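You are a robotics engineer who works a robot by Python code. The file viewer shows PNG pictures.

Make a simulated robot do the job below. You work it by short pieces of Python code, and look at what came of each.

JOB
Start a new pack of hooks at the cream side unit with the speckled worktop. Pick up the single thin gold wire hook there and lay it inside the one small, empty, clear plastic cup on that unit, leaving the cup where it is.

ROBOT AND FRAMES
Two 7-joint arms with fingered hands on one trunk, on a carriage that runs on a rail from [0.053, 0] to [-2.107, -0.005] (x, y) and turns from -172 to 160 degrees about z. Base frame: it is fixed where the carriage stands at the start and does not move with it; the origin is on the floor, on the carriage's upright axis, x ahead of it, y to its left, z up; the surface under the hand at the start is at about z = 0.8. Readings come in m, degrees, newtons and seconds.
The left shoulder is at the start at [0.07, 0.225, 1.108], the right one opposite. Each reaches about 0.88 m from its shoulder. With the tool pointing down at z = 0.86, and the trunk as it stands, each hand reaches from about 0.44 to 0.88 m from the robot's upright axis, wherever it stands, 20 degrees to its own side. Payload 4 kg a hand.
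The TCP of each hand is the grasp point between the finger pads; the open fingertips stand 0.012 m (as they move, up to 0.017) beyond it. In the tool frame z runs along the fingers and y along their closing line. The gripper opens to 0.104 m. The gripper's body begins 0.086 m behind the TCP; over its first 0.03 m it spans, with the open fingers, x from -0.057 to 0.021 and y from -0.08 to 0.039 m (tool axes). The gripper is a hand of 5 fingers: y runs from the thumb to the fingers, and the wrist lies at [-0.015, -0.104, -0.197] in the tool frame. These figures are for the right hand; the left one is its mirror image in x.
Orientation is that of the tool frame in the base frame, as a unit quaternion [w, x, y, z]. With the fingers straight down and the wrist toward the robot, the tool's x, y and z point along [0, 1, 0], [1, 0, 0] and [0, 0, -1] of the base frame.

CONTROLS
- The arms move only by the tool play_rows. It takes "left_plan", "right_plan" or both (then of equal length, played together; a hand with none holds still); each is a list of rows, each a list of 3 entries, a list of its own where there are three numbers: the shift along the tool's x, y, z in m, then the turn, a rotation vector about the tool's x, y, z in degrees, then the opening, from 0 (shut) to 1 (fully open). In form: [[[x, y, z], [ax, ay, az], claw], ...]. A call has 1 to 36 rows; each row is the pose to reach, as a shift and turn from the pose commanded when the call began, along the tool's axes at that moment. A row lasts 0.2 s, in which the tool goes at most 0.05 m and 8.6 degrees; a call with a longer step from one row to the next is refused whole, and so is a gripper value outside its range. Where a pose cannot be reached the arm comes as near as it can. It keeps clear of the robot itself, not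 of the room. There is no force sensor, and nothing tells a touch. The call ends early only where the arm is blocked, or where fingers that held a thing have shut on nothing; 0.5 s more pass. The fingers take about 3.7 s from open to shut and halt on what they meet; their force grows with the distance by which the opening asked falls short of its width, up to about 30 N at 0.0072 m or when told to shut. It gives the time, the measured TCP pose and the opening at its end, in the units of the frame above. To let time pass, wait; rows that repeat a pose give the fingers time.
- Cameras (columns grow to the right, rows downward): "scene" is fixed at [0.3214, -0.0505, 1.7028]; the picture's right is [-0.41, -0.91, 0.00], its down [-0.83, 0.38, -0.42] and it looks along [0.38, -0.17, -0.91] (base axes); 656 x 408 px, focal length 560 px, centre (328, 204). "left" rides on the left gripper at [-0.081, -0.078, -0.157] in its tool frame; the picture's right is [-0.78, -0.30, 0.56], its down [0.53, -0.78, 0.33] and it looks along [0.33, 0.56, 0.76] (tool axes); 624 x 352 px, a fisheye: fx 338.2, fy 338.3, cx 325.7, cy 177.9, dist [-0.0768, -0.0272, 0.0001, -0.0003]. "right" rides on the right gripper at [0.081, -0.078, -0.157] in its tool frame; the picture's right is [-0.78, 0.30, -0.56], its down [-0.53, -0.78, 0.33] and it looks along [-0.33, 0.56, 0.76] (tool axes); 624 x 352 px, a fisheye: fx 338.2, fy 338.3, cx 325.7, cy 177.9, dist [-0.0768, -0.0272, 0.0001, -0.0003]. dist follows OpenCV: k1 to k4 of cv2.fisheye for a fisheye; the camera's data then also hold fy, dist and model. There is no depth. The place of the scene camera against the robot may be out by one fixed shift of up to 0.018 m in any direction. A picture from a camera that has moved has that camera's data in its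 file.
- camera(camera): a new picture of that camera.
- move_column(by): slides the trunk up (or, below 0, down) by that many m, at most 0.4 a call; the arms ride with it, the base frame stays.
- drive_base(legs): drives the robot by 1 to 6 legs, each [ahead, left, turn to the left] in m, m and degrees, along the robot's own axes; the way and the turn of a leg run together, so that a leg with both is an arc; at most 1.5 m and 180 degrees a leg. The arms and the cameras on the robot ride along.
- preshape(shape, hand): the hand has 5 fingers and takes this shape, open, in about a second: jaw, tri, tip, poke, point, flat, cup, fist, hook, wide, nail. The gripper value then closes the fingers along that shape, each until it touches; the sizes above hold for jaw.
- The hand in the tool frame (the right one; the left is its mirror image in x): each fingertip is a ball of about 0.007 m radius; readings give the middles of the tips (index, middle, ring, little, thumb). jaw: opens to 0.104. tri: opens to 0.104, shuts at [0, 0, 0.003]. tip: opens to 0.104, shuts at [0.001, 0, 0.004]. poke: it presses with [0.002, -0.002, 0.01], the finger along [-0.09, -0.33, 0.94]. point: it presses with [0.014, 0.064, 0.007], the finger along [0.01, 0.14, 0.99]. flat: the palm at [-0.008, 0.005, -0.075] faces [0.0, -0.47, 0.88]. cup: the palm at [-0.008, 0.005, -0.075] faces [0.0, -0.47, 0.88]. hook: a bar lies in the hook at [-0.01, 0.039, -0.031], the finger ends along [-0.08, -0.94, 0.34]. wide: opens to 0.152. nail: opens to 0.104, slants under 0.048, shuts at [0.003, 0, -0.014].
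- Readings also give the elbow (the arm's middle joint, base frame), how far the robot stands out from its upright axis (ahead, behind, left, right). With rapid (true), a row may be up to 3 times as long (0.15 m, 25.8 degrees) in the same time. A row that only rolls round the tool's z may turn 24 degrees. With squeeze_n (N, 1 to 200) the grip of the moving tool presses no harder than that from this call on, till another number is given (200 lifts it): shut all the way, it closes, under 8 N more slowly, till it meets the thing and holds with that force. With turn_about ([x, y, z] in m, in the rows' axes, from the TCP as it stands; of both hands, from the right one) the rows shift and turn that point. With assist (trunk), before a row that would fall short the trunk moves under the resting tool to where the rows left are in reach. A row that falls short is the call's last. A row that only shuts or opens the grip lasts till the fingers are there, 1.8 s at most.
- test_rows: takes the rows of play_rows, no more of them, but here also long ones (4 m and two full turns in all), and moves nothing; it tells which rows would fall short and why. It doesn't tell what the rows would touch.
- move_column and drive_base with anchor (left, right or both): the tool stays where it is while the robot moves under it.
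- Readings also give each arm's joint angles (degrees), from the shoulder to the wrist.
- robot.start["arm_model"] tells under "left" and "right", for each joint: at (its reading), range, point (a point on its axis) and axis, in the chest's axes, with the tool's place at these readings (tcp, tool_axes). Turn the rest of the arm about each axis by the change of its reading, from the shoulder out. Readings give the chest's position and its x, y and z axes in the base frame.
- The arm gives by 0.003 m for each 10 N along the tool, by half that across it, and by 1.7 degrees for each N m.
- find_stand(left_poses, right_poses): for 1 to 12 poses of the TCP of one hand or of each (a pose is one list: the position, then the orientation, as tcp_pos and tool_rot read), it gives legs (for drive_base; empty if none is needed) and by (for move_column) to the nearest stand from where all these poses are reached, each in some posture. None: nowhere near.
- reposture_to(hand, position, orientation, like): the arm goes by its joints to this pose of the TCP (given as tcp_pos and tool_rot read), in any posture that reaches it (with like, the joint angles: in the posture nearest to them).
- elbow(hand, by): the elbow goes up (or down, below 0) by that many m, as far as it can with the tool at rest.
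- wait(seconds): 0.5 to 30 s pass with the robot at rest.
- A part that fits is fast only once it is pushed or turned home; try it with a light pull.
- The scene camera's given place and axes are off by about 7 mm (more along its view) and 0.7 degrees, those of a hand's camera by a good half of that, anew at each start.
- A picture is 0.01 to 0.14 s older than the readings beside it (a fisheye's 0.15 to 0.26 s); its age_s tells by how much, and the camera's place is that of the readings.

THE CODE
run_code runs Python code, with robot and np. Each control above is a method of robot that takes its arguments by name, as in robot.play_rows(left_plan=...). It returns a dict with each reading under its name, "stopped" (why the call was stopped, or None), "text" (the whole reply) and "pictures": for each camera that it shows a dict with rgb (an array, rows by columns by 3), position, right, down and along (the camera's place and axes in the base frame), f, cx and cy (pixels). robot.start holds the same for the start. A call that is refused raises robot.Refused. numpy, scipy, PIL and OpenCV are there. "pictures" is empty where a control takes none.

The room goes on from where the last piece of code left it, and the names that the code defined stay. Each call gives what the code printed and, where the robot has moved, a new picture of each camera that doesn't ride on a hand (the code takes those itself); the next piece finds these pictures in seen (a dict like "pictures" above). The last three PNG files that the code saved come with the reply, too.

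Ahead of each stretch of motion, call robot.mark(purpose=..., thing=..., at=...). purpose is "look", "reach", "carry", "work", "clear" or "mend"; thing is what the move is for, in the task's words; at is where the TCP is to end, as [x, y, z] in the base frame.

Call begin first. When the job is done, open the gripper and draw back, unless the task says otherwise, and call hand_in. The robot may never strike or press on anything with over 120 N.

Request:
begin()

```text
The code runs in /workdir/runs/start0.
clock: 0.0
left_tcp_pos: [0.6184, 0.0913, 1.0699]
left_tool_rot: [0.0, 0.707, 0.707, 0.001]
left_width: 0.1037
left_shape: jaw
left_fingertips: [[-0.0058, 0.0575, 0.0024], [0.0111, 0.0585, 0.0044], [0.0272, 0.0596, -0.0004], [0.0422, 0.0573, -0.0193], [-0.0003, -0.059, 0.002]]
left_joint angles: [73.3, 11.8, -34.7, 92.3, 31.4, -115.1, 38.6]
left_elbow: [0.3974, 0.2826, 1.0291]
right_tcp_pos: [0.5147, -0.3561, 1.1422]
right_tool_rot: [0.0, 0.707, 0.707, 0.0]
right_width: 0.1037
right_shape: jaw
right_fingertips: [[0.0066, 0.0576, 0.0024], [-0.0109, 0.0587, 0.004], [-0.0278, 0.0591, -0.0002], [-0.0429, 0.0576, -0.0187], [0.0001, -0.0591, 0.0011]]
right_joint angles: [82.2, 59.6, -34.5, 104.4, -107.5, 108.8, -148.7]
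right_elbow: [0.2506, -0.5149, 1.1]
trunk travel left (down, up): [-0.603, 0.337]
robot x, y, heading: [-0.0041, 0.0011, 0.2]
stands out: [0.694, 2.327, 0.355, 0.592]
chest position: [-0.0, -0.0007, 1.1077]
chest axes: [[1.0, 0.0, 0.0], [0.0, 1.0, 0.0], [0.0, 0.0, 1.0]]
at 0 s; pictures: scene
```

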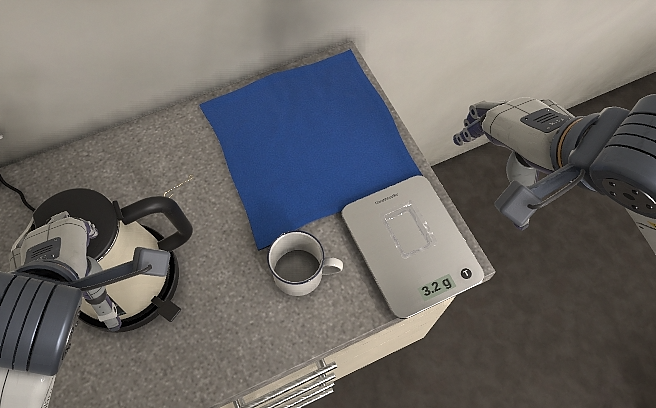

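```python
from PIL import Image
import cv2
s=robot.start
print(s.keys())
print({k:v for k,v in s['pictures']['scene'].items() if k!='rgb'})
print(s['arm_model'])
def save(rgb,name,box=None,k=2):
    im=Image.fromarray(np.asarray(rgb).astype(np.uint8))
    if box: im=im.crop(box)
    im=im.resize((int(im.width*k),int(im.height*k)),Image.BICUBIC); im.save(name)
sc=robot.camera(camera='scene')['pictures']['scene']
save(sc['rgb'],'scene.png',k=2.5)
L=robot.camera(camera='left')['pictures']['left']; R=robot.camera(camera='right')['pictures']['right']
save(L['rgb'],'l.png');save(R['rgb'],'r.png')
print({k:v for k,v in L.items() if k!='rgb'})
```

```text
dict_keys(['stopped', 'text', 'clock', 'left_tcp_pos', 'left_tool_rot', 'left_width', 'left_shape', 'left_fingertips', 'left_joint angles', 'left_elbow', 'right_tcp_pos', 'right_tool_rot', 'right_width', 'right_shape', 'right_fingertips', 'right_joint angles', 'right_elbow', 'trunk travel left (down, up)', 'robot x, y, heading', 'stands out', 'chest position', 'chest axes', 'pictures', 'arm_model'])
{'position': array([ 0.3214, -0.0505,  1.7028]), 'right': array([-0.4138, -0.9104,  0.    ]), 'down': array([-0.8271,  0.376 , -0.4178]), 'along': array([ 0.3804, -0.1729, -0.9085]), 'f': 560.5, 'cx': 328.0, 'cy': 204.0, 'age_s': 0.11}
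{'left': {'at': [73.28, 11.8, -34.67, 92.32, 31.44, -115.14, 38.6], 'range': [[-66.0, 170.0], [-23.0, 147.0], [-147.0, 147.0], [2.0, 144.0], [-164.0, 164.0], [-115.0, 115.0], [-172.0, 172.0]], 'point': [[0.07, 0.155, 0.0], [0.07, 0.225, 0.0], [0.1656, 0.2458, -0.0287], [0.3957, 0.2834, -0.0806], [0.4464, 0.2292, -0.0073], [0.5138, 0.1063, 0.1591], [0.5469, 0.1063, 0.1152]], 'axis': [[0.0, -1.0, 0.0], [0.2876, 0.0, 0.9577], [-0.9375, -0.2045, 0.2816], [-0.0026, -0.8051, -0.5932], [-0.3097, 0.5647, -0.765], [-0.4981, -0.7817, -0.3753], [-0.6017, -0.0002, 0.7988]], 'slides': [False, False, False, False, False, False, False], 'tcp': [0.6182, 0.0913, -0.0381], 'tool_axes': [[-0.0003, 1.0, 0.0], [1.0, 0.0003, -0.0002], [-0.0002, 0.0, -1.0]]}, 'right': {'at': [82.2, 59.65, -34.46, 104.42, -107.51, 108.79, -148.69], 'range': [[-66.0, 170.0], [-23.0, 147.0], [-147.0, 147.0], [2.0, 144.0], [-164.0, 164.0], [-115.0, 115.0], [-172.0, 172.0]], 'point': [[0.07, -0.155, 0.0], [0.07, -0.225, 0.0], [0.121, -0.313, -0.007], [0.2521, -0.5127, -0.0083], [0.3111, -0.4776, 0.0703], [0.4095, -0.3706, 0.2322], [0.4426, -0.3706, 0.1883]], 'axis': [[0.0, -1.0, 0.0], [-0.1357, 0.0, -0.9908], [0.5006, -0.8629, -0.0686], [-0.6281, -0.4166, 0.6572], [0.4522, 0.4918, 0.744], [-0.4149, 0.8545, -0.3126], [0.6017, 0.0, -0.7987]], 'slides': [False, False, False, False, False, False, False], 'tcp': [0.5139, -0.3556, 0.0349], 'tool_axes': [[0.0002, 1.0, 0.0001], [1.0, -0.0002, -0.0001], [-0.0001, 0.0001, -1.0]]}}
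{'position': array([0.5403, 0.011 , 1.2283]), 'right': array([-0.2951, -0.7767, -0.5565]), 'down': array([-0.7773,  0.5339, -0.333 ]), 'along': array([ 0.5558,  0.3342, -0.7612]), 'f': 338.2, 'cx': 325.7, 'cy': 177.9, 'fy': 338.3, 'dist': array([-0.0768, -0.0272,  0.0001, -0.0003]), 'model': 'fisheye', 'age_s': 0.226}
at 0 s; pictures: scene.png, l.png, r.png
```

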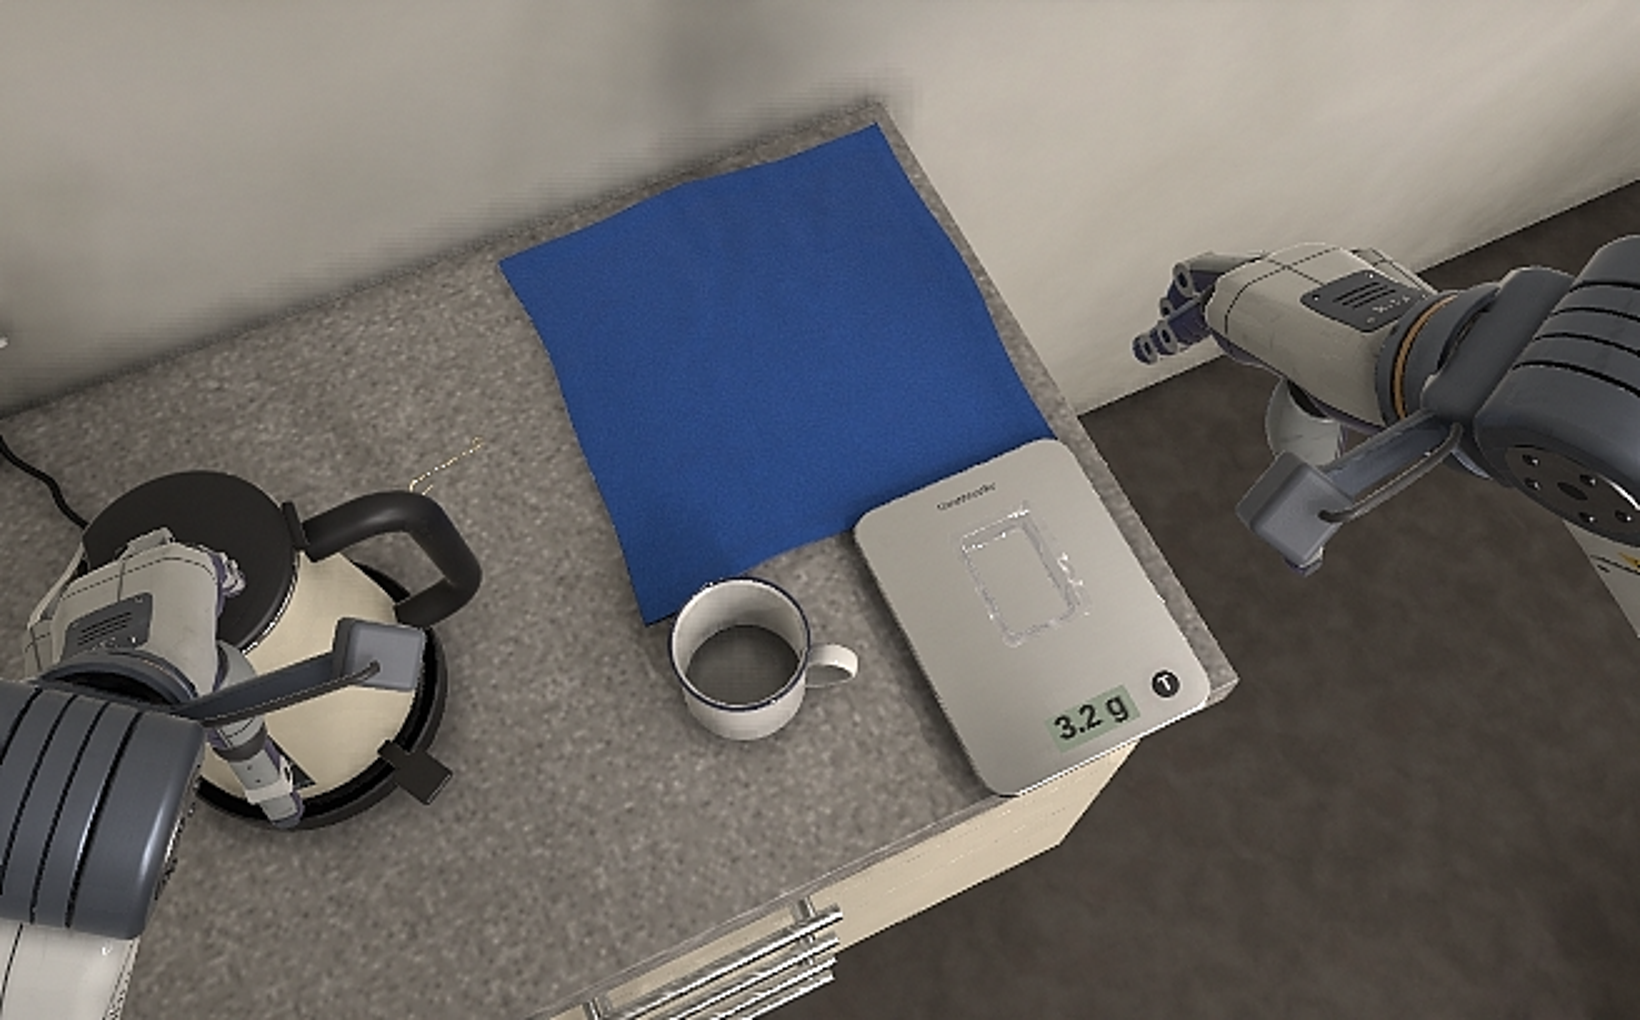

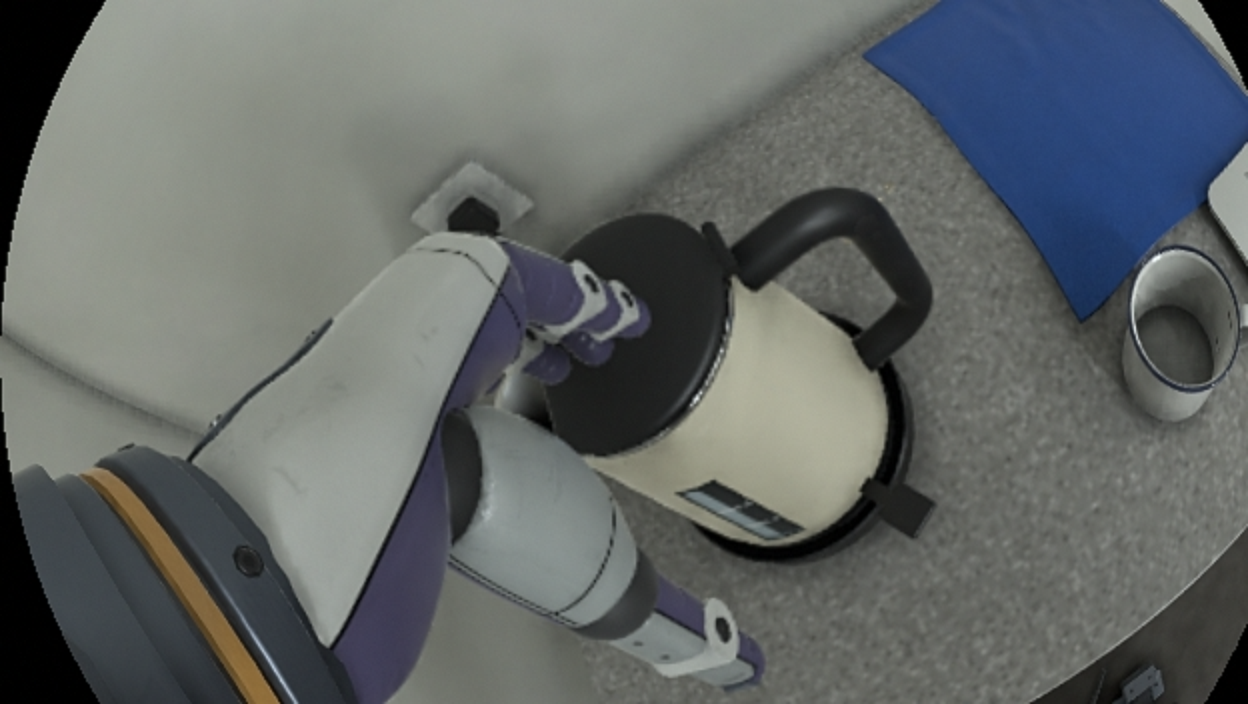

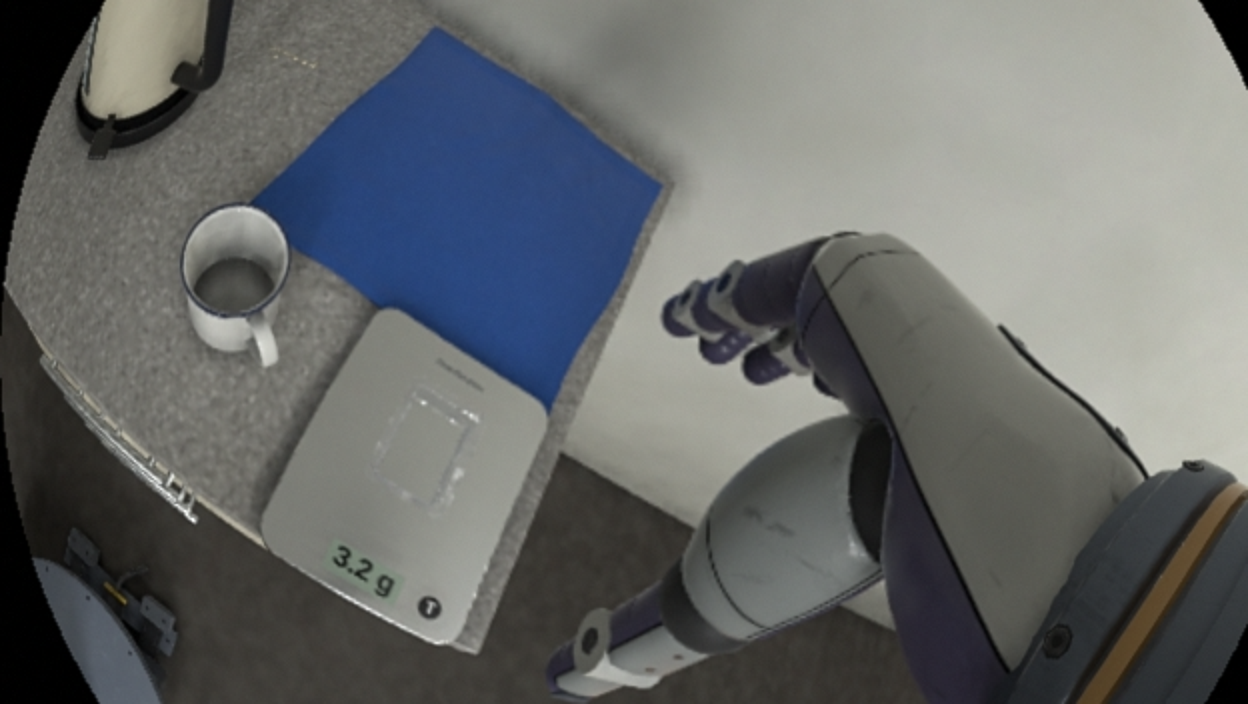

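```python
def avg(cam,n=6):
    ps=[robot.camera(camera=cam)['pictures'][cam] for _ in range(n)]
    p=dict(ps[-1]); p['rgb']=np.mean([np.asarray(q['rgb']).astype(float) for q in ps],0); return p
S0=avg('scene');R0=avg('right');L0=avg('left')
save(S0['rgb'],'a.png',(140,155,220,215),12)
save(S0['rgb'],'b.png',(365,185,455,275),10)
save(R0['rgb'],'c.png',(170,175,260,275),10)
print(robot.wait.__doc__)
```

```text
None
at 0 s; pictures: a.png, b.png, c.png
```

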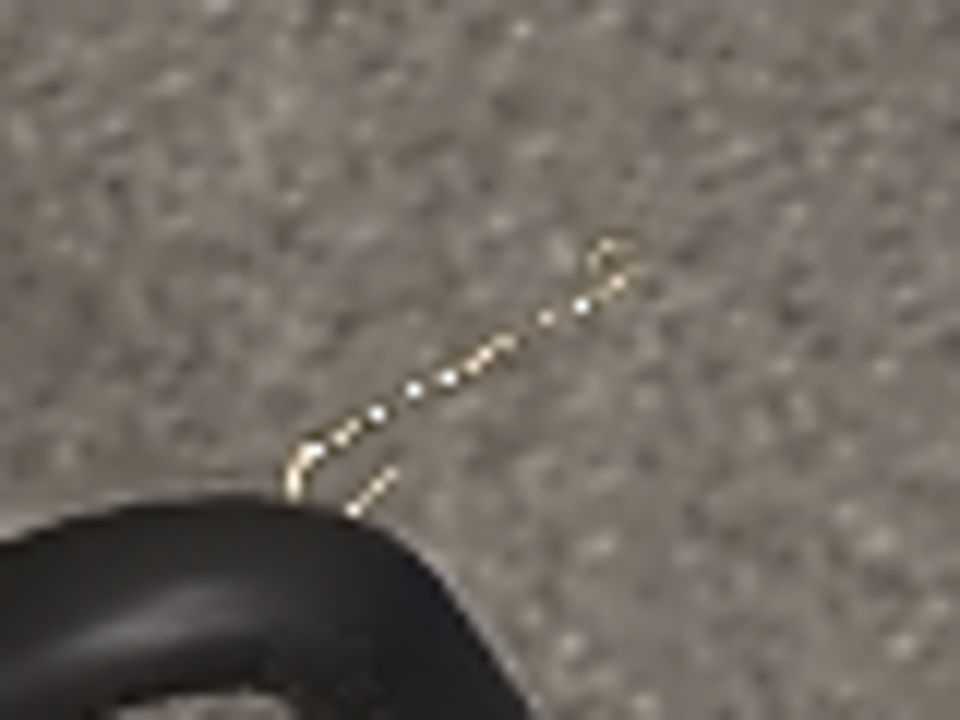

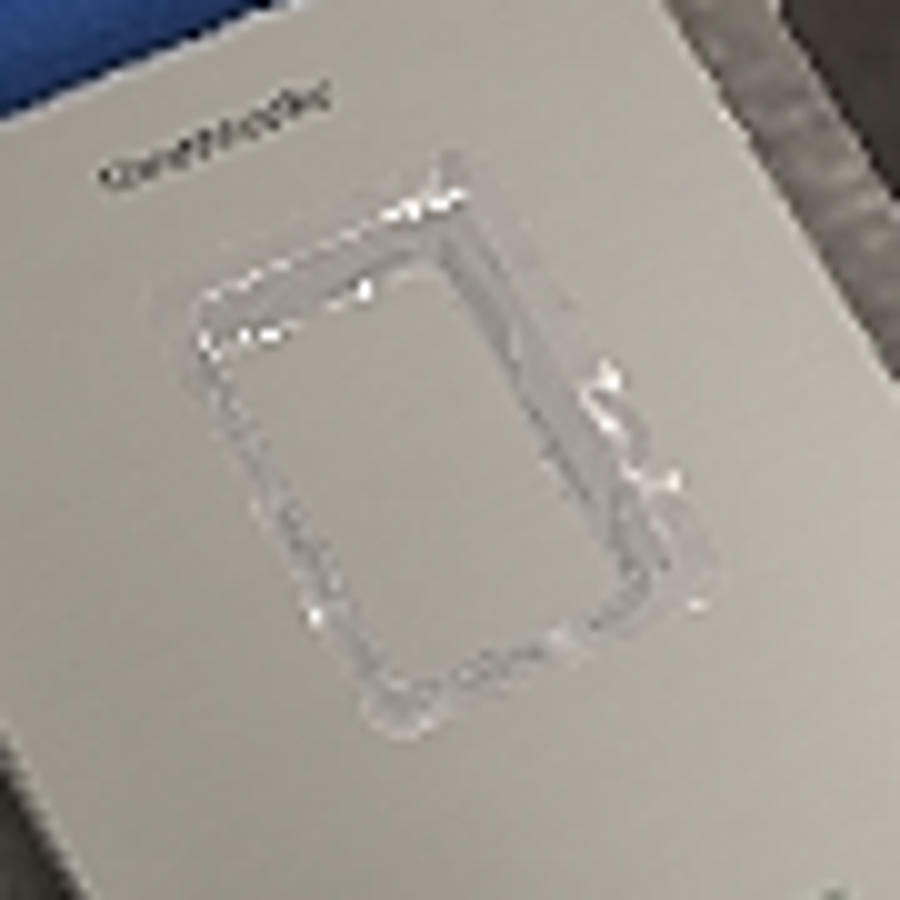

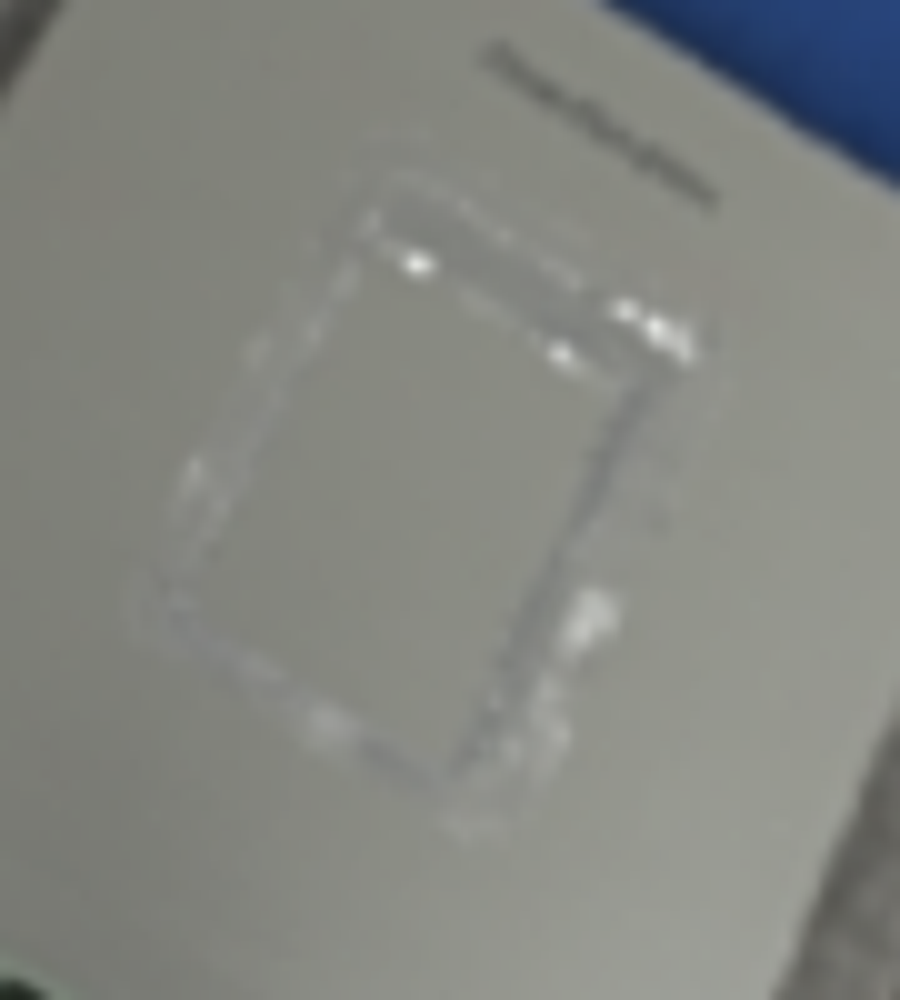

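```python
from scipy.spatial.transform import Rotation as Rot
def ray(p,u,v):
    if p.get('model')=='fisheye':
        x=(u-p['cx'])/p['f'];y=(v-p['cy'])/p['fy'];td=np.hypot(x,y);k=p['dist'];t=td
        for _ in range(30):
            g=t*(1+k[0]*t**2+k[1]*t**4+k[2]*t**6+k[3]*t**8)-td
            dg=1+3*k[0]*t**2+5*k[1]*t**4+7*k[2]*t**6+9*k[3]*t**8
            t-=g/dg
        c=np.array([np.sin(t)*x/td,np.sin(t)*y/td,np.cos(t)])
    else:
        c=np.array([(u-p['cx'])/p['f'],(v-p['cy'])/p['f'],1.])
    d=c[0]*np.array(p['right'])+c[1]*np.array(p['down'])+c[2]*np.array(p['along'])
    return np.array(p['position'],float),d/np.linalg.norm(d)
def proj(p,X):
    d=np.array(X,float)-p['position'];c=np.array([d@p['right'],d@p['down'],d@p['along']])
    if p.get('model')=='fisheye':
        r=np.hypot(c[0],c[1]);t=np.arctan2(r,c[2]);k=p['dist']
        td=t*(1+k[0]*t**2+k[1]*t**4+k[2]*t**6+k[3]*t**8)
        return np.array([p['cx']+p['f']*td*c[0]/r,p['cy']+p['fy']*td*c[1]/r])
    return np.array([p['cx']+p['f']*c[0]/c[2],p['cy']+p['f']*c[1]/c[2]])
def onz(p,u,v,z):
    o,d=ray(p,u,v);return o+d*(z-o[2])/d[2]
def tri(*obs):
    A=np.zeros((3,3));b=np.zeros(3);rs=[ray(*o) for o in obs]
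    for o,d in rs:
        M=np.eye(3)-np.outer(d,d);A+=M;b+=M@o
    X=np.linalg.solve(A,b)
    return X.round(4),[round(float(np.linalg.norm(np.cross(X-o,d))),4) for o,d in rs]
np.set_printoptions(precision=4,suppress=True)
def s_(u,v): return (S0,u/2.5,v/2.5)
def l_(u,v): return (L0,u/2,v/2)
def r_(u,v): return (R0,u/2,v/2)
print('cloth far left',tri(s_(499,263),l_(863,54),r_(436,27)))
print('cloth near left',tri(s_(646,625),l_(1082,321)))
print('cloth far right',tri(s_(878,123),r_(662,185)))
print('T',tri(s_(1165,684),r_(429,607)))
print('mug rim centre',tri(s_(740,643),l_(1184,318),r_(236,260)))
print('kettle switch',tri(s_(430,803),l_(917,536),r_(97,157)))
print('table corner',tri(s_(1238,680),r_(478,653)))
print('logo',tri((S0,365+21.7,185+13.6),(R0,170+60,175+12.6)))
print('cup glint',tri((S0,365+44,185+20.2),(R0,170+65.5,175+32.6)))
print('kettle lid centre',tri(s_(190,562),l_(640,335)))
print('kettle handle top',tri(s_(415,505),l_(850,205)))
print('kettle handle root',tri(s_(295,525),l_(720,250)))
print('kettle handle lower',tri(s_(468,580),l_(915,295),r_(208,75)))
for z in (.8,):
  print('hook eye',onz(S0,140+610/12,155+260/12,z),'bend',onz(S0,140+300/12,155+460/12,z),'tip',onz(S0,140+395/12,155+470/12,z))
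  print('hook R',onz(R0,137,28,z),onz(R0,158,33,z))
  print('back edge',onz(*s_(0,420),z),onz(*s_(878,100),z),'front',onz(*s_(1238,680),z),onz(*s_(540,1015),z))
save(R0['rgb'],'a.png',(110,5,190,60),12)
```

```text
cloth far left (array([ 0.9951, -0.099 ,  0.804 ]), [0.0159, 0.0075, 0.009])
cloth near left (array([ 0.6449, -0.0774,  0.8809]), [0.006, 0.006])
cloth far right (array([ 1.0028, -0.4203,  0.7967]), [0.0101, 0.0101])
T (array([ 0.5051, -0.4212,  0.6897]), [0.0021, 0.0021])
mug rim centre (array([ 0.6132, -0.137 ,  0.8677]), [0.0122, 0.0069, 0.0058])
kettle switch (array([0.6182, 0.0799, 0.8095]), [0.0143, 0.0106, 0.01])
table corner (array([ 0.4887, -0.4893,  0.6582]), [0.0054, 0.0054])
logo (array([ 0.6937, -0.3427,  0.7436]), [0.0067, 0.0067])
cup glint (array([ 0.6526, -0.3636,  0.7752]), [0.0063, 0.0063])
kettle lid centre (array([0.7893, 0.1603, 0.9052]), [0.0075, 0.0075])
kettle handle top (array([0.6772, 0.0084, 1.0536]), [0.0058, 0.0058])
kettle handle root (array([0.714 , 0.0671, 1.023 ]), [0.0105, 0.0105])
kettle handle lower (array([0.7228, 0.0043, 0.8744]), [0.0132, 0.0094, 0.004])
hook eye [ 0.852  -0.0184  0.8   ] bend [0.8392 0.0344 0.8   ] tip [0.8317 0.022  0.8   ]
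hook R [0.8405 0.0059 0.8   ] [ 0.8595 -0.0418  0.8   ]
back edge [1.0133 0.2933 0.8   ] [ 1.0164 -0.4186  0.8   ] front [ 0.4688 -0.4259  0.8   ] [0.4621 0.0727 0.8   ]
at 0 s; pictures: a.png
```

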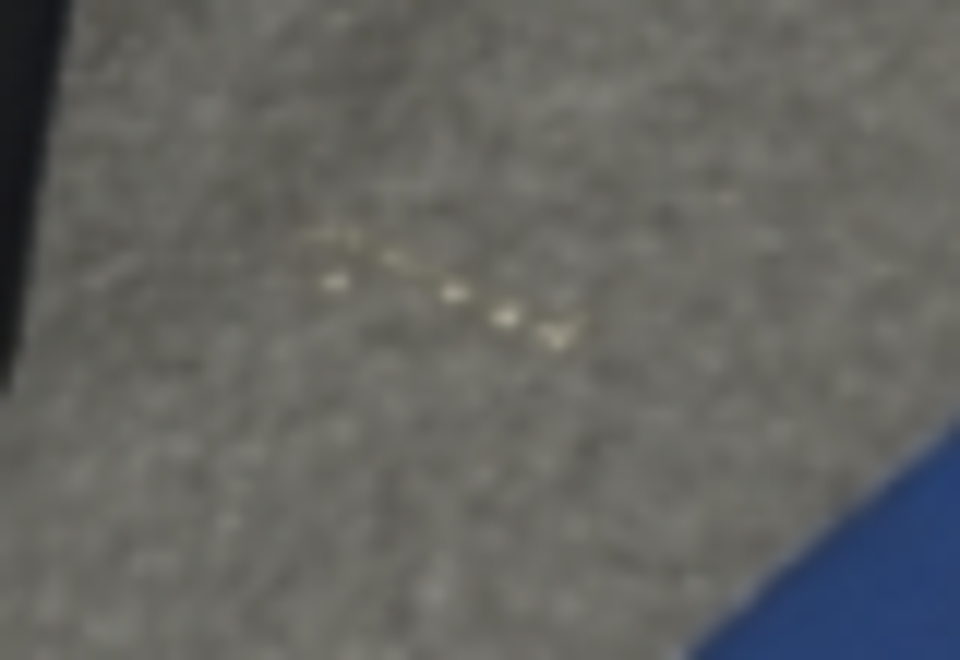

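```python
def projN(p,X):
    d=np.asarray(X,float)-p['position'];cx=d@p['right'];cy=d@p['down'];cz=d@p['along']
    if p.get('model')=='fisheye':
        r=np.hypot(cx,cy)+1e-12;t=np.arctan2(r,cz);k=p['dist']
        td=t*(1+k[0]*t**2+k[1]*t**4+k[2]*t**6+k[3]*t**8)
        td=np.where(t>1.25,10,td)
        return np.stack([p['cx']+p['f']*td*cx/r,p['cy']+p['fy']*td*cy/r],-1)
    return np.stack([p['cx']+p['f']*cx/cz,p['cy']+p['f']*cy/cz],-1)
def ortho(p,x0,x1,y0,y1,z,res):
    xs=np.arange(x1,x0,-res);ys=np.arange(y1,y0,-res)
    X,Y=np.meshgrid(xs,ys,indexing='ij')
    uv=projN(p,np.stack([X,Y,np.full_like(X,z)],-1)).astype(np.float32)
    return cv2.remap(np.asarray(p['rgb']).astype(np.float32),uv[...,0],uv[...,1],cv2.INTER_CUBIC).clip(0,255)
def grid(im,x0,x1,y0,y1,res,step):
    im=np.ascontiguousarray(im.astype(np.uint8));o=im.copy()
    for x in np.arange(np.ceil(x0/step)*step,x1,step):
        r=int(round((x1-x)/res));cv2.line(o,(0,r),(o.shape[1],r),(0,255,0),1);cv2.putText(im,'%.3f'%x,(2,r-2),0,.4,(255,255,0));cv2.putText(o,'%.3f'%x,(2,r-2),0,.4,(255,255,0))
    for y in np.arange(np.ceil(y0/step)*step,y1,step):
        c=int(round((y1-y)/res));cv2.line(o,(c,0),(c,o.shape[0]),(0,255,0),1);cv2.putText(im,'%.3f'%y,(c+2,12),0,.4,(255,255,0));cv2.putText(o,'%.3f'%y,(c+2,12),0,.4,(255,255,0))
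    return (0.75*im+0.25*o)
B=(0.4,1.1,-0.5,0.35)
for p,n in((S0,'a'),(L0,'b'),(R0,'c')):
    save(grid(ortho(p,*B,0.8,0.0008),*B,0.0008,0.05),n+'.png',k=1)
```

```text
at 0 s; pictures: a.png, b.png, c.png
```

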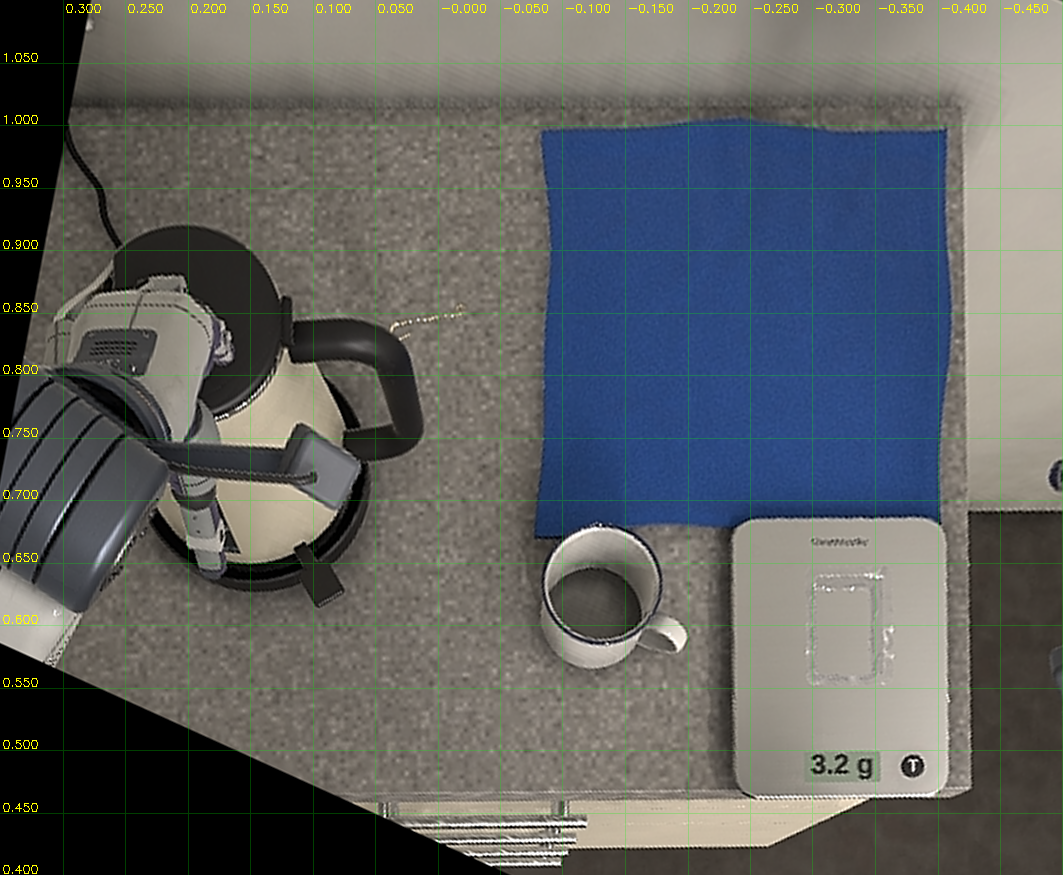

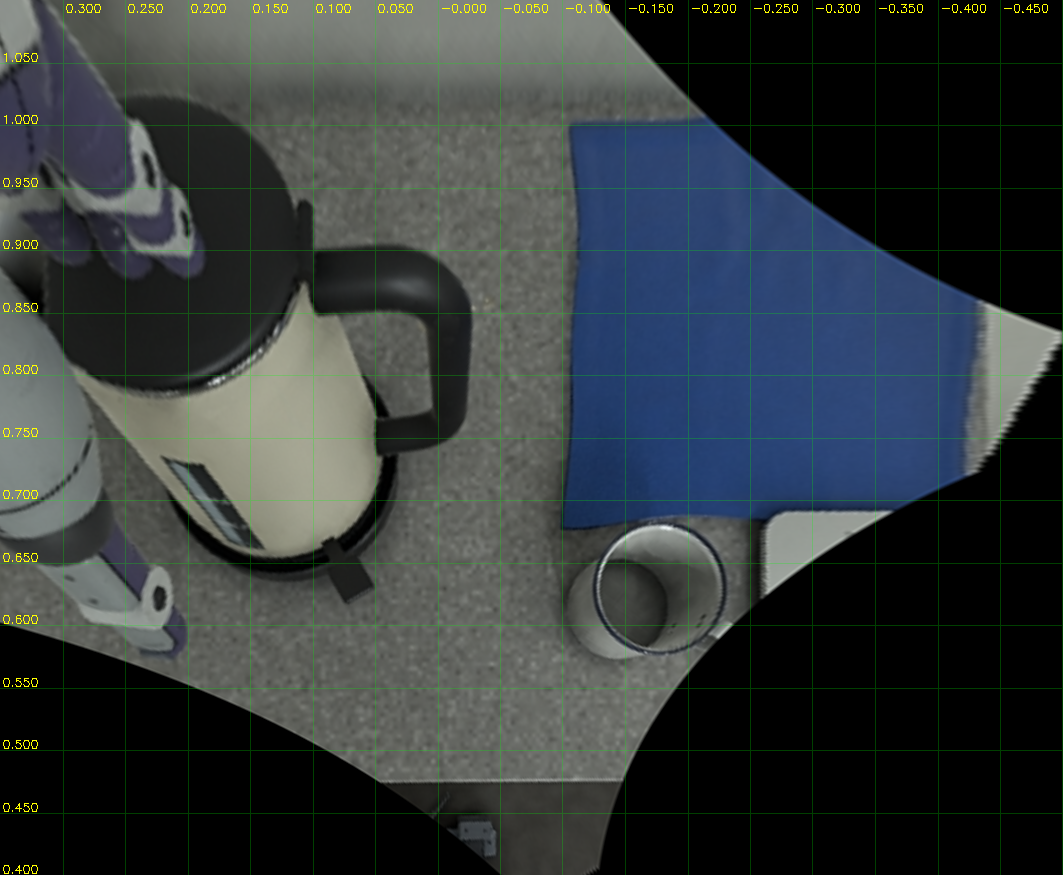

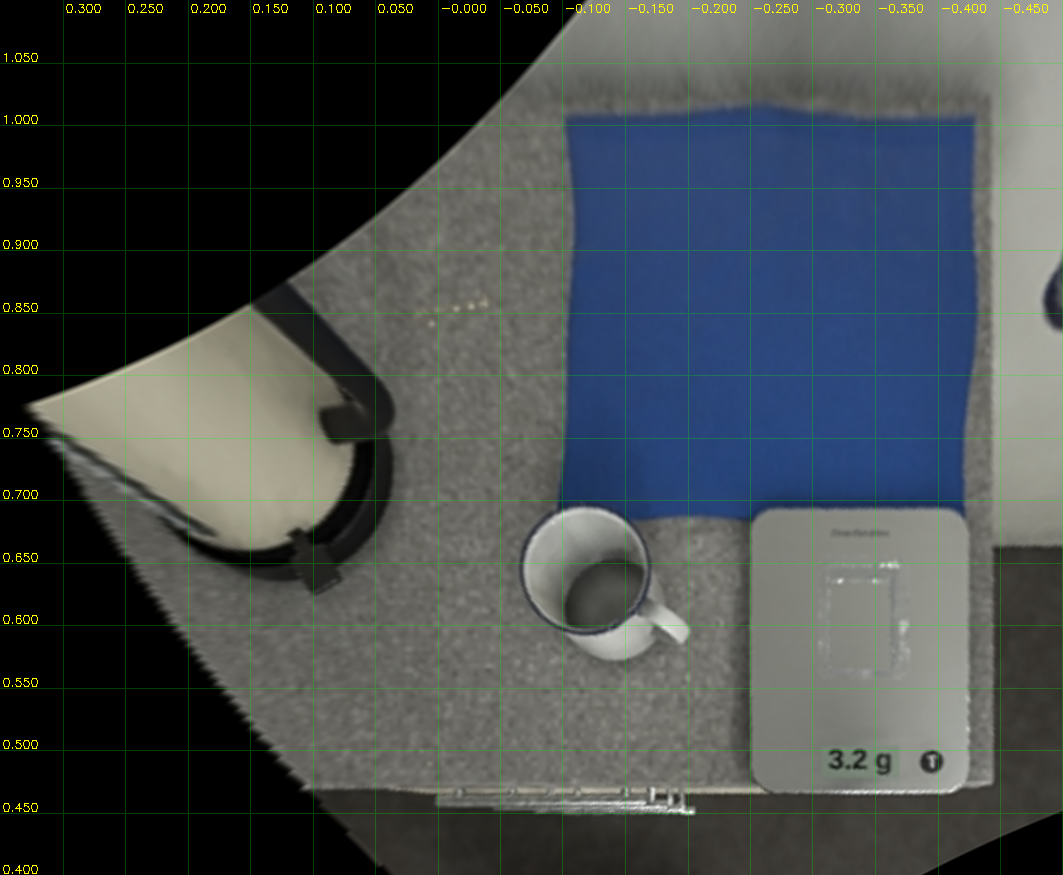

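```python
from scipy.optimize import least_squares
from scipy.ndimage import gaussian_filter as gf
def hp(im,a=1.5,b=10):
    g=im.mean(2);return (gf(g,a)-gf(g,b)).astype(np.float32)
def match(pa,pb,x,y,z=0.8,h=0.03,srch=0.03,res=0.0008,a=1.5,b=10):
    A=hp(ortho(pa,x-h,x+h,y-h,y+h,z,res),a,b);Bb=hp(ortho(pb,x-h-srch,x+h+srch,y-h-srch,y+h+srch,z,res),a,b)
    m=cv2.matchTemplate(Bb,A,cv2.TM_CCOEFF_NORMED);_,mx,_,(c,r)=cv2.minMaxLoc(m)
    if 0<c<m.shape[1]-1 and 0<r<m.shape[0]-1:
        dc=.5*(m[r,c-1]-m[r,c+1])/(m[r,c-1]-2*m[r,c]+m[r,c+1]);dr=.5*(m[r-1,c]-m[r+1,c])/(m[r-1,c]-2*m[r,c]+m[r+1,c])
    else: return 0,np.zeros(2)
    return mx,np.array([srch-(r+dr)*res,srch-(c+dc)*res])
obs=[]
for x in np.arange(0.51,1.02,0.06):
  for y in np.arange(-0.44,0.16,0.06):
    o={'S':proj(S0,[x,y,.8])};txt=''
    for nm,p in (('L',L0),('R',R0)):
        sc_,d=match(S0,p,x,y)
        if sc_>0.5 and np.linalg.norm(d-[.008,-.021])<0.008 and not(0.65<x<1.03 and y<-0.05) and not (x<0.7 and y<-0.2) and not(0.54<x<.7 and y<-0.05) and not (0.6<x<0.93 and y>0.0):
            o[nm]=proj(p,[x+d[0],y+d[1],.8]);txt+=f' {nm} {sc_:.2f} {d}'
    if len(o)>1: obs.append((o,True));print(round(x,2),round(y,2),txt)
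```

```text
0.51 -0.2  R 0.92 [ 0.0061 -0.0178]
0.51 -0.14  R 0.95 [ 0.0065 -0.0182]
0.51 -0.08  L 0.94 [ 0.0089 -0.02  ] R 0.95 [ 0.0068 -0.0183]
0.51 -0.02  L 0.95 [ 0.0091 -0.0208] R 0.94 [ 0.0073 -0.0185]
0.51 0.04  L 0.96 [ 0.0094 -0.0215] R 0.94 [ 0.0077 -0.0186]
0.57 -0.02  L 0.97 [ 0.0085 -0.021 ] R 0.95 [ 0.0072 -0.0187]
0.57 0.04  L 0.96 [ 0.0087 -0.0218] R 0.95 [ 0.0076 -0.0188]
0.57 0.1  L 0.94 [ 0.0089 -0.0226] R 0.92 [ 0.008 -0.019]
0.63 -0.02  L 0.96 [ 0.0079 -0.0213] R 0.53 [ 0.0072 -0.0182]
0.69 -0.02  L 0.95 [ 0.0073 -0.0215] R 0.92 [ 0.0075 -0.0192]
0.75 -0.02  R 0.91 [ 0.0077 -0.0196]
0.81 -0.02  R 0.90 [ 0.008  -0.0198]
0.87 -0.02  R 0.76 [ 0.0083 -0.0202]
0.93 -0.02  L 0.91 [ 0.0049 -0.0227] R 0.84 [ 0.0089 -0.0205]
0.93 0.04  L 0.64 [ 0.005  -0.0234]
0.99 -0.02  L 0.86 [ 0.0043 -0.0229]
0.99 0.04  L 0.85 [ 0.0044 -0.0236]
0.99 0.1  L 0.85 [ 0.0045 -0.0244]
at 0 s; pictures: none, as the robot has not moved
```

```python
def corr(p,v):
    M=np.stack([p['right'],p['down'],p['along']],1).astype(float)
    U,_,Vt=np.linalg.svd(M);M=U@Vt
    M2=M@Rot.from_rotvec(v[3:]).as_matrix();q=dict(p)
    q['position']=np.array(p['position'])+M@v[:3];q['right'],q['down'],q['along']=M2[:,0],M2[:,1],M2[:,2];return q
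pics={'S':(S0,0),'L':(L0,1),'R':(R0,2)}
tracks=[(o,0.0) for o,_ in obs]
tracks+=[({'S':np.array([499,263])/2.5-.5,'L':np.array([863,54])/2-.5,'R':np.array([436,27])/2-.5},0.002),({'S':np.array([878,123])/2.5-.5,'R':np.array([662,185])/2-.5},0.002),({'S':np.array([646,625])/2.5-.5,'L':np.array([1082,321])/2-.5},0.002),({'S':np.array([1238,680])/2.5-.5,'R':np.array([478,653])/2-.5},0.0)]
sig=np.array([.012,.012,.015,.008,.008,.008]+[.0025,.0025,.004,.0045,.0045,.0045]*2)
def solve(extra=None):
    def res(v):
        C={k:corr(p,v[6*i:6*i+6]) for k,(p,i) in pics.items()};r=[v[:18]/sig,[(v[18]-.8)/.01]]
        for o,dz in tracks:
            P=np.array([onz(C[k],*uv,v[18]+dz) for k,uv in o.items()]);r.append(((P-P.mean(0))[:,:2]/.0004).ravel())
        if extra: r.append(extra(C,v))
        return np.concatenate(r)
    s=least_squares(res,np.r_[np.zeros(18),.8],x_scale=np.r_[sig,.01],loss='soft_l1',f_scale=2)
    cov=np.linalg.inv(s.jac.T@s.jac);print(s.x[:18].reshape(3,6),s.x[18],'\nsd',np.sqrt(np.diag(cov)),s.cost,len(s.fun));return s.x
V=solve();ZT=V[18]
Sc,Lc,Rc=corr(S0,V[:6]),corr(L0,V[6:12]),corr(R0,V[12:18])
def s_(u,v): return (Sc,u/2.5-.5,v/2.5-.5)
def l_(u,v): return (Lc,u/2-.5,v/2-.5)
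def r_(u,v): return (Rc,u/2-.5,v/2-.5)
print('T',tri(s_(1165,684),r_(429,607)))
print('mug rim centre',tri(s_(740,643),l_(1184,318),r_(236,260)))
print('kettle switch',tri(s_(430,803),l_(917,536),r_(97,157)))
print('logo',tri((Sc,365+21.2,185+13.1),(Rc,170+59.5,175+12.1)))
print('cup glint',tri((Sc,365+43.5,185+19.7),(Rc,170+65,175+32.1)))
print('kettle lid centre',tri(s_(190,562),l_(640,335)))
print('kettle handle top',tri(s_(415,508),l_(852,207)))
print('kettle handle root',tri(s_(303,537),l_(740,265)))
print('kettle hinge end',tri(s_(288,502),l_(707,223)))
print('kettle handle lower',tri(s_(462,590),l_(912,305),r_(208,78)))
print('hook eye',onz(Sc,139.5+610/12,154.5+260/12,ZT),'shaft',onz(Sc,139.5+620/12,154.5+283/12,ZT),onz(Sc,139.5+315/12,154.5+450/12,ZT),'tip',onz(Sc,139.5+395/12,154.5+470/12,ZT))
for p,n in((Sc,'a'),(Lc,'b')):
    B=(0.55,.95,-0.1,0.3)
    save(grid(ortho(p,*B,0.96,0.0005),*B,0.0005,0.05),n+'.png',k=1)
```

```text
[[ 0.0129 -0.0077  0.0103  0.0029  0.0016  0.0045]
 [-0.0008  0.0003 -0.0035 -0.0033 -0.0052  0.0044]
 [-0.0007 -0.0002  0.003  -0.0016 -0.0047  0.0002]] 0.8002384248751533 
sd [0.0034 0.0032 0.0056 0.0036 0.0039 0.0031 0.0023 0.002  0.0032 0.0029
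 0.0036 0.0033 0.0022 0.0021 0.0028 0.0026 0.0027 0.003  0.0061] 22.563979352301857 127
T (array([ 0.4879, -0.386 ,  0.8259]), [0.0001, 0.0001])
mug rim centre (array([ 0.6137, -0.1421,  0.8699]), [0.001, 0.0006, 0.0005])
kettle switch (array([0.615 , 0.07  , 0.8261]), [0.0022, 0.0034, 0.0056])
logo (array([ 0.665 , -0.3339,  0.8154]), [0.0004, 0.0004])
cup glint (array([ 0.623 , -0.3493,  0.8569]), [0.0003, 0.0003])
kettle lid centre (array([0.7565, 0.1329, 0.959 ]), [0.0029, 0.0029])
kettle handle top (array([0.7252, 0.0021, 0.982 ]), [0.0005, 0.0005])
kettle handle root (array([0.73  , 0.0619, 0.9889]), [0.0007, 0.0007])
kettle hinge end (array([0.7367, 0.0591, 1.0178]), [0.0001, 0.0001])
kettle handle lower (array([0.7231, 0.0027, 0.8696]), [0.0028, 0.0017, 0.0011])
hook eye [ 0.8581 -0.0378  0.8002] shaft [ 0.8538 -0.0379  0.8002] [0.8462 0.0122 0.8002] tip [0.838  0.0025 0.8002]
at 0 s; pictures: a.png, b.png
```

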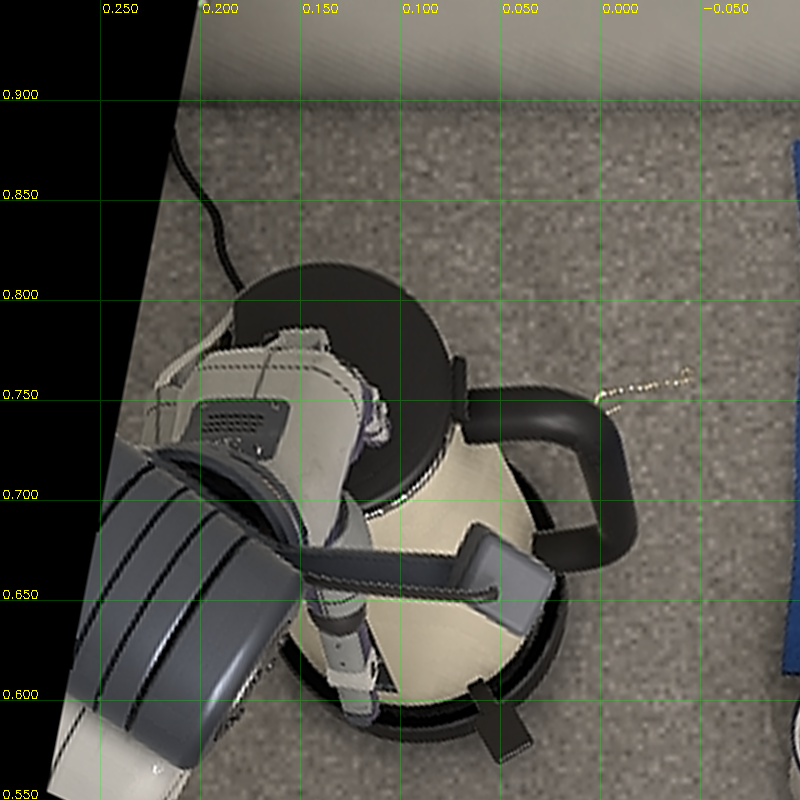

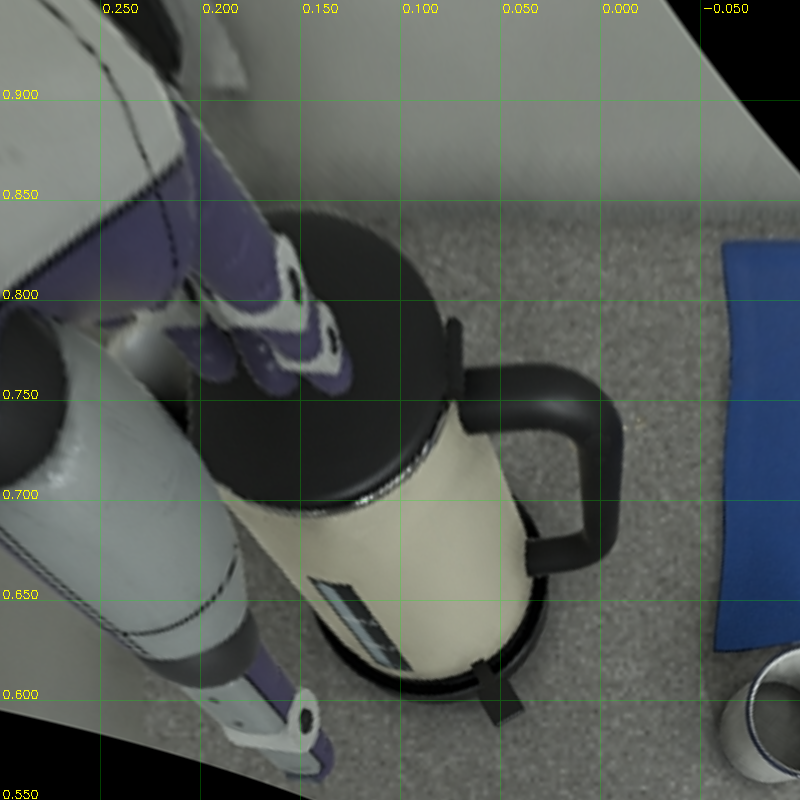

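```python
AM=robot.start['arm_model']
def fk(q,side='left'):
    m=AM[side];Rm=np.eye(3);t=np.zeros(3);pts=[];axs=[]
    for i in range(7):
        p=np.array(m['point'][i]);a=np.array(m['axis'][i]);a=a/np.linalg.norm(a)
        pts.append(Rm@p+t);axs.append(Rm@a)
        Ri=Rot.from_rotvec(a*np.radians(q[i]-m['at'][i])).as_matrix()
        t=t+Rm@(p-Ri@p);Rm=Rm@Ri
    return Rm@np.array(m['tcp'])+t,Rm@np.array(m['tool_axes']).T,np.array(pts),np.array(axs)
R_down=np.array([[0,1,0],[1,0,0],[0,0,-1.]])
def Rz(a): return Rot.from_euler('z',a,degrees=True).as_matrix()
def tool(th,lean=0,pitch=0): return Rz(th)@Rot.from_euler('x',lean,degrees=True).as_matrix()@Rot.from_euler('y',pitch,degrees=True).as_matrix()@R_down
def quat(Rm): x,y,z,w=Rot.from_matrix(Rm).as_quat();return [w,x,y,z]
def mat(q): return Rot.from_quat([q[1],q[2],q[3],q[0]]).as_matrix()
G=[0.851,-0.02,0.795];Cp=[0.59,-0.335,0.83]
print(robot.find_stand(left_poses=[G+quat(tool(30)),[.851,-.05,.9]+quat(tool(30)),Cp+quat(tool(-90))])['text'])
print(robot.find_stand(right_poses=[G+quat(tool(65)),Cp+quat(tool(90))])['text'])
im=np.asarray(Image.fromarray(S0['rgb'].astype(np.uint8)).resize((1640,1020),Image.BICUBIC)).copy()
im=cv2.copyMakeBorder(im,0,0,200,200,cv2.BORDER_CONSTANT)
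def px(X): return tuple(((proj(Sc,X)+.5)*2.5+[200,0]).astype(int))
def ring(c,a,r,col):
    u=np.cross(a,[.3,.2,1]);u/=np.linalg.norm(u);w=np.cross(a,u)
    cv2.polylines(im,[np.array([px(c+r*(np.cos(t)*u+np.sin(t)*w)) for t in np.linspace(0,6.283,40)],np.int32)],True,col,1)
for side in('left','right'):
    _,_,P,A=fk(s[side+'_joint angles'],side);P=P+s['chest position']
    for k in(-.035,.035): ring(P[5]+k*A[5],A[5],.035,(255,0,0))
    ring(P[6],A[6],.035,(0,255,0))
    d=(P[4]-P[5]);d/=np.linalg.norm(d)
    for k in(.06,.12): ring(P[5]+k*d,d,.035,(0,255,255))
Image.fromarray(im).save('a.png')
```

```text
legs: [[0.0534, 0.0001, 0.0], [0.0, 0.0, -60.0]]
by: 0.0
legs: [[0.0534, 0.0001, 0.0], [0.0, 0.0, 60.0]]
by: -0.1
at 0 s; pictures: scene
```

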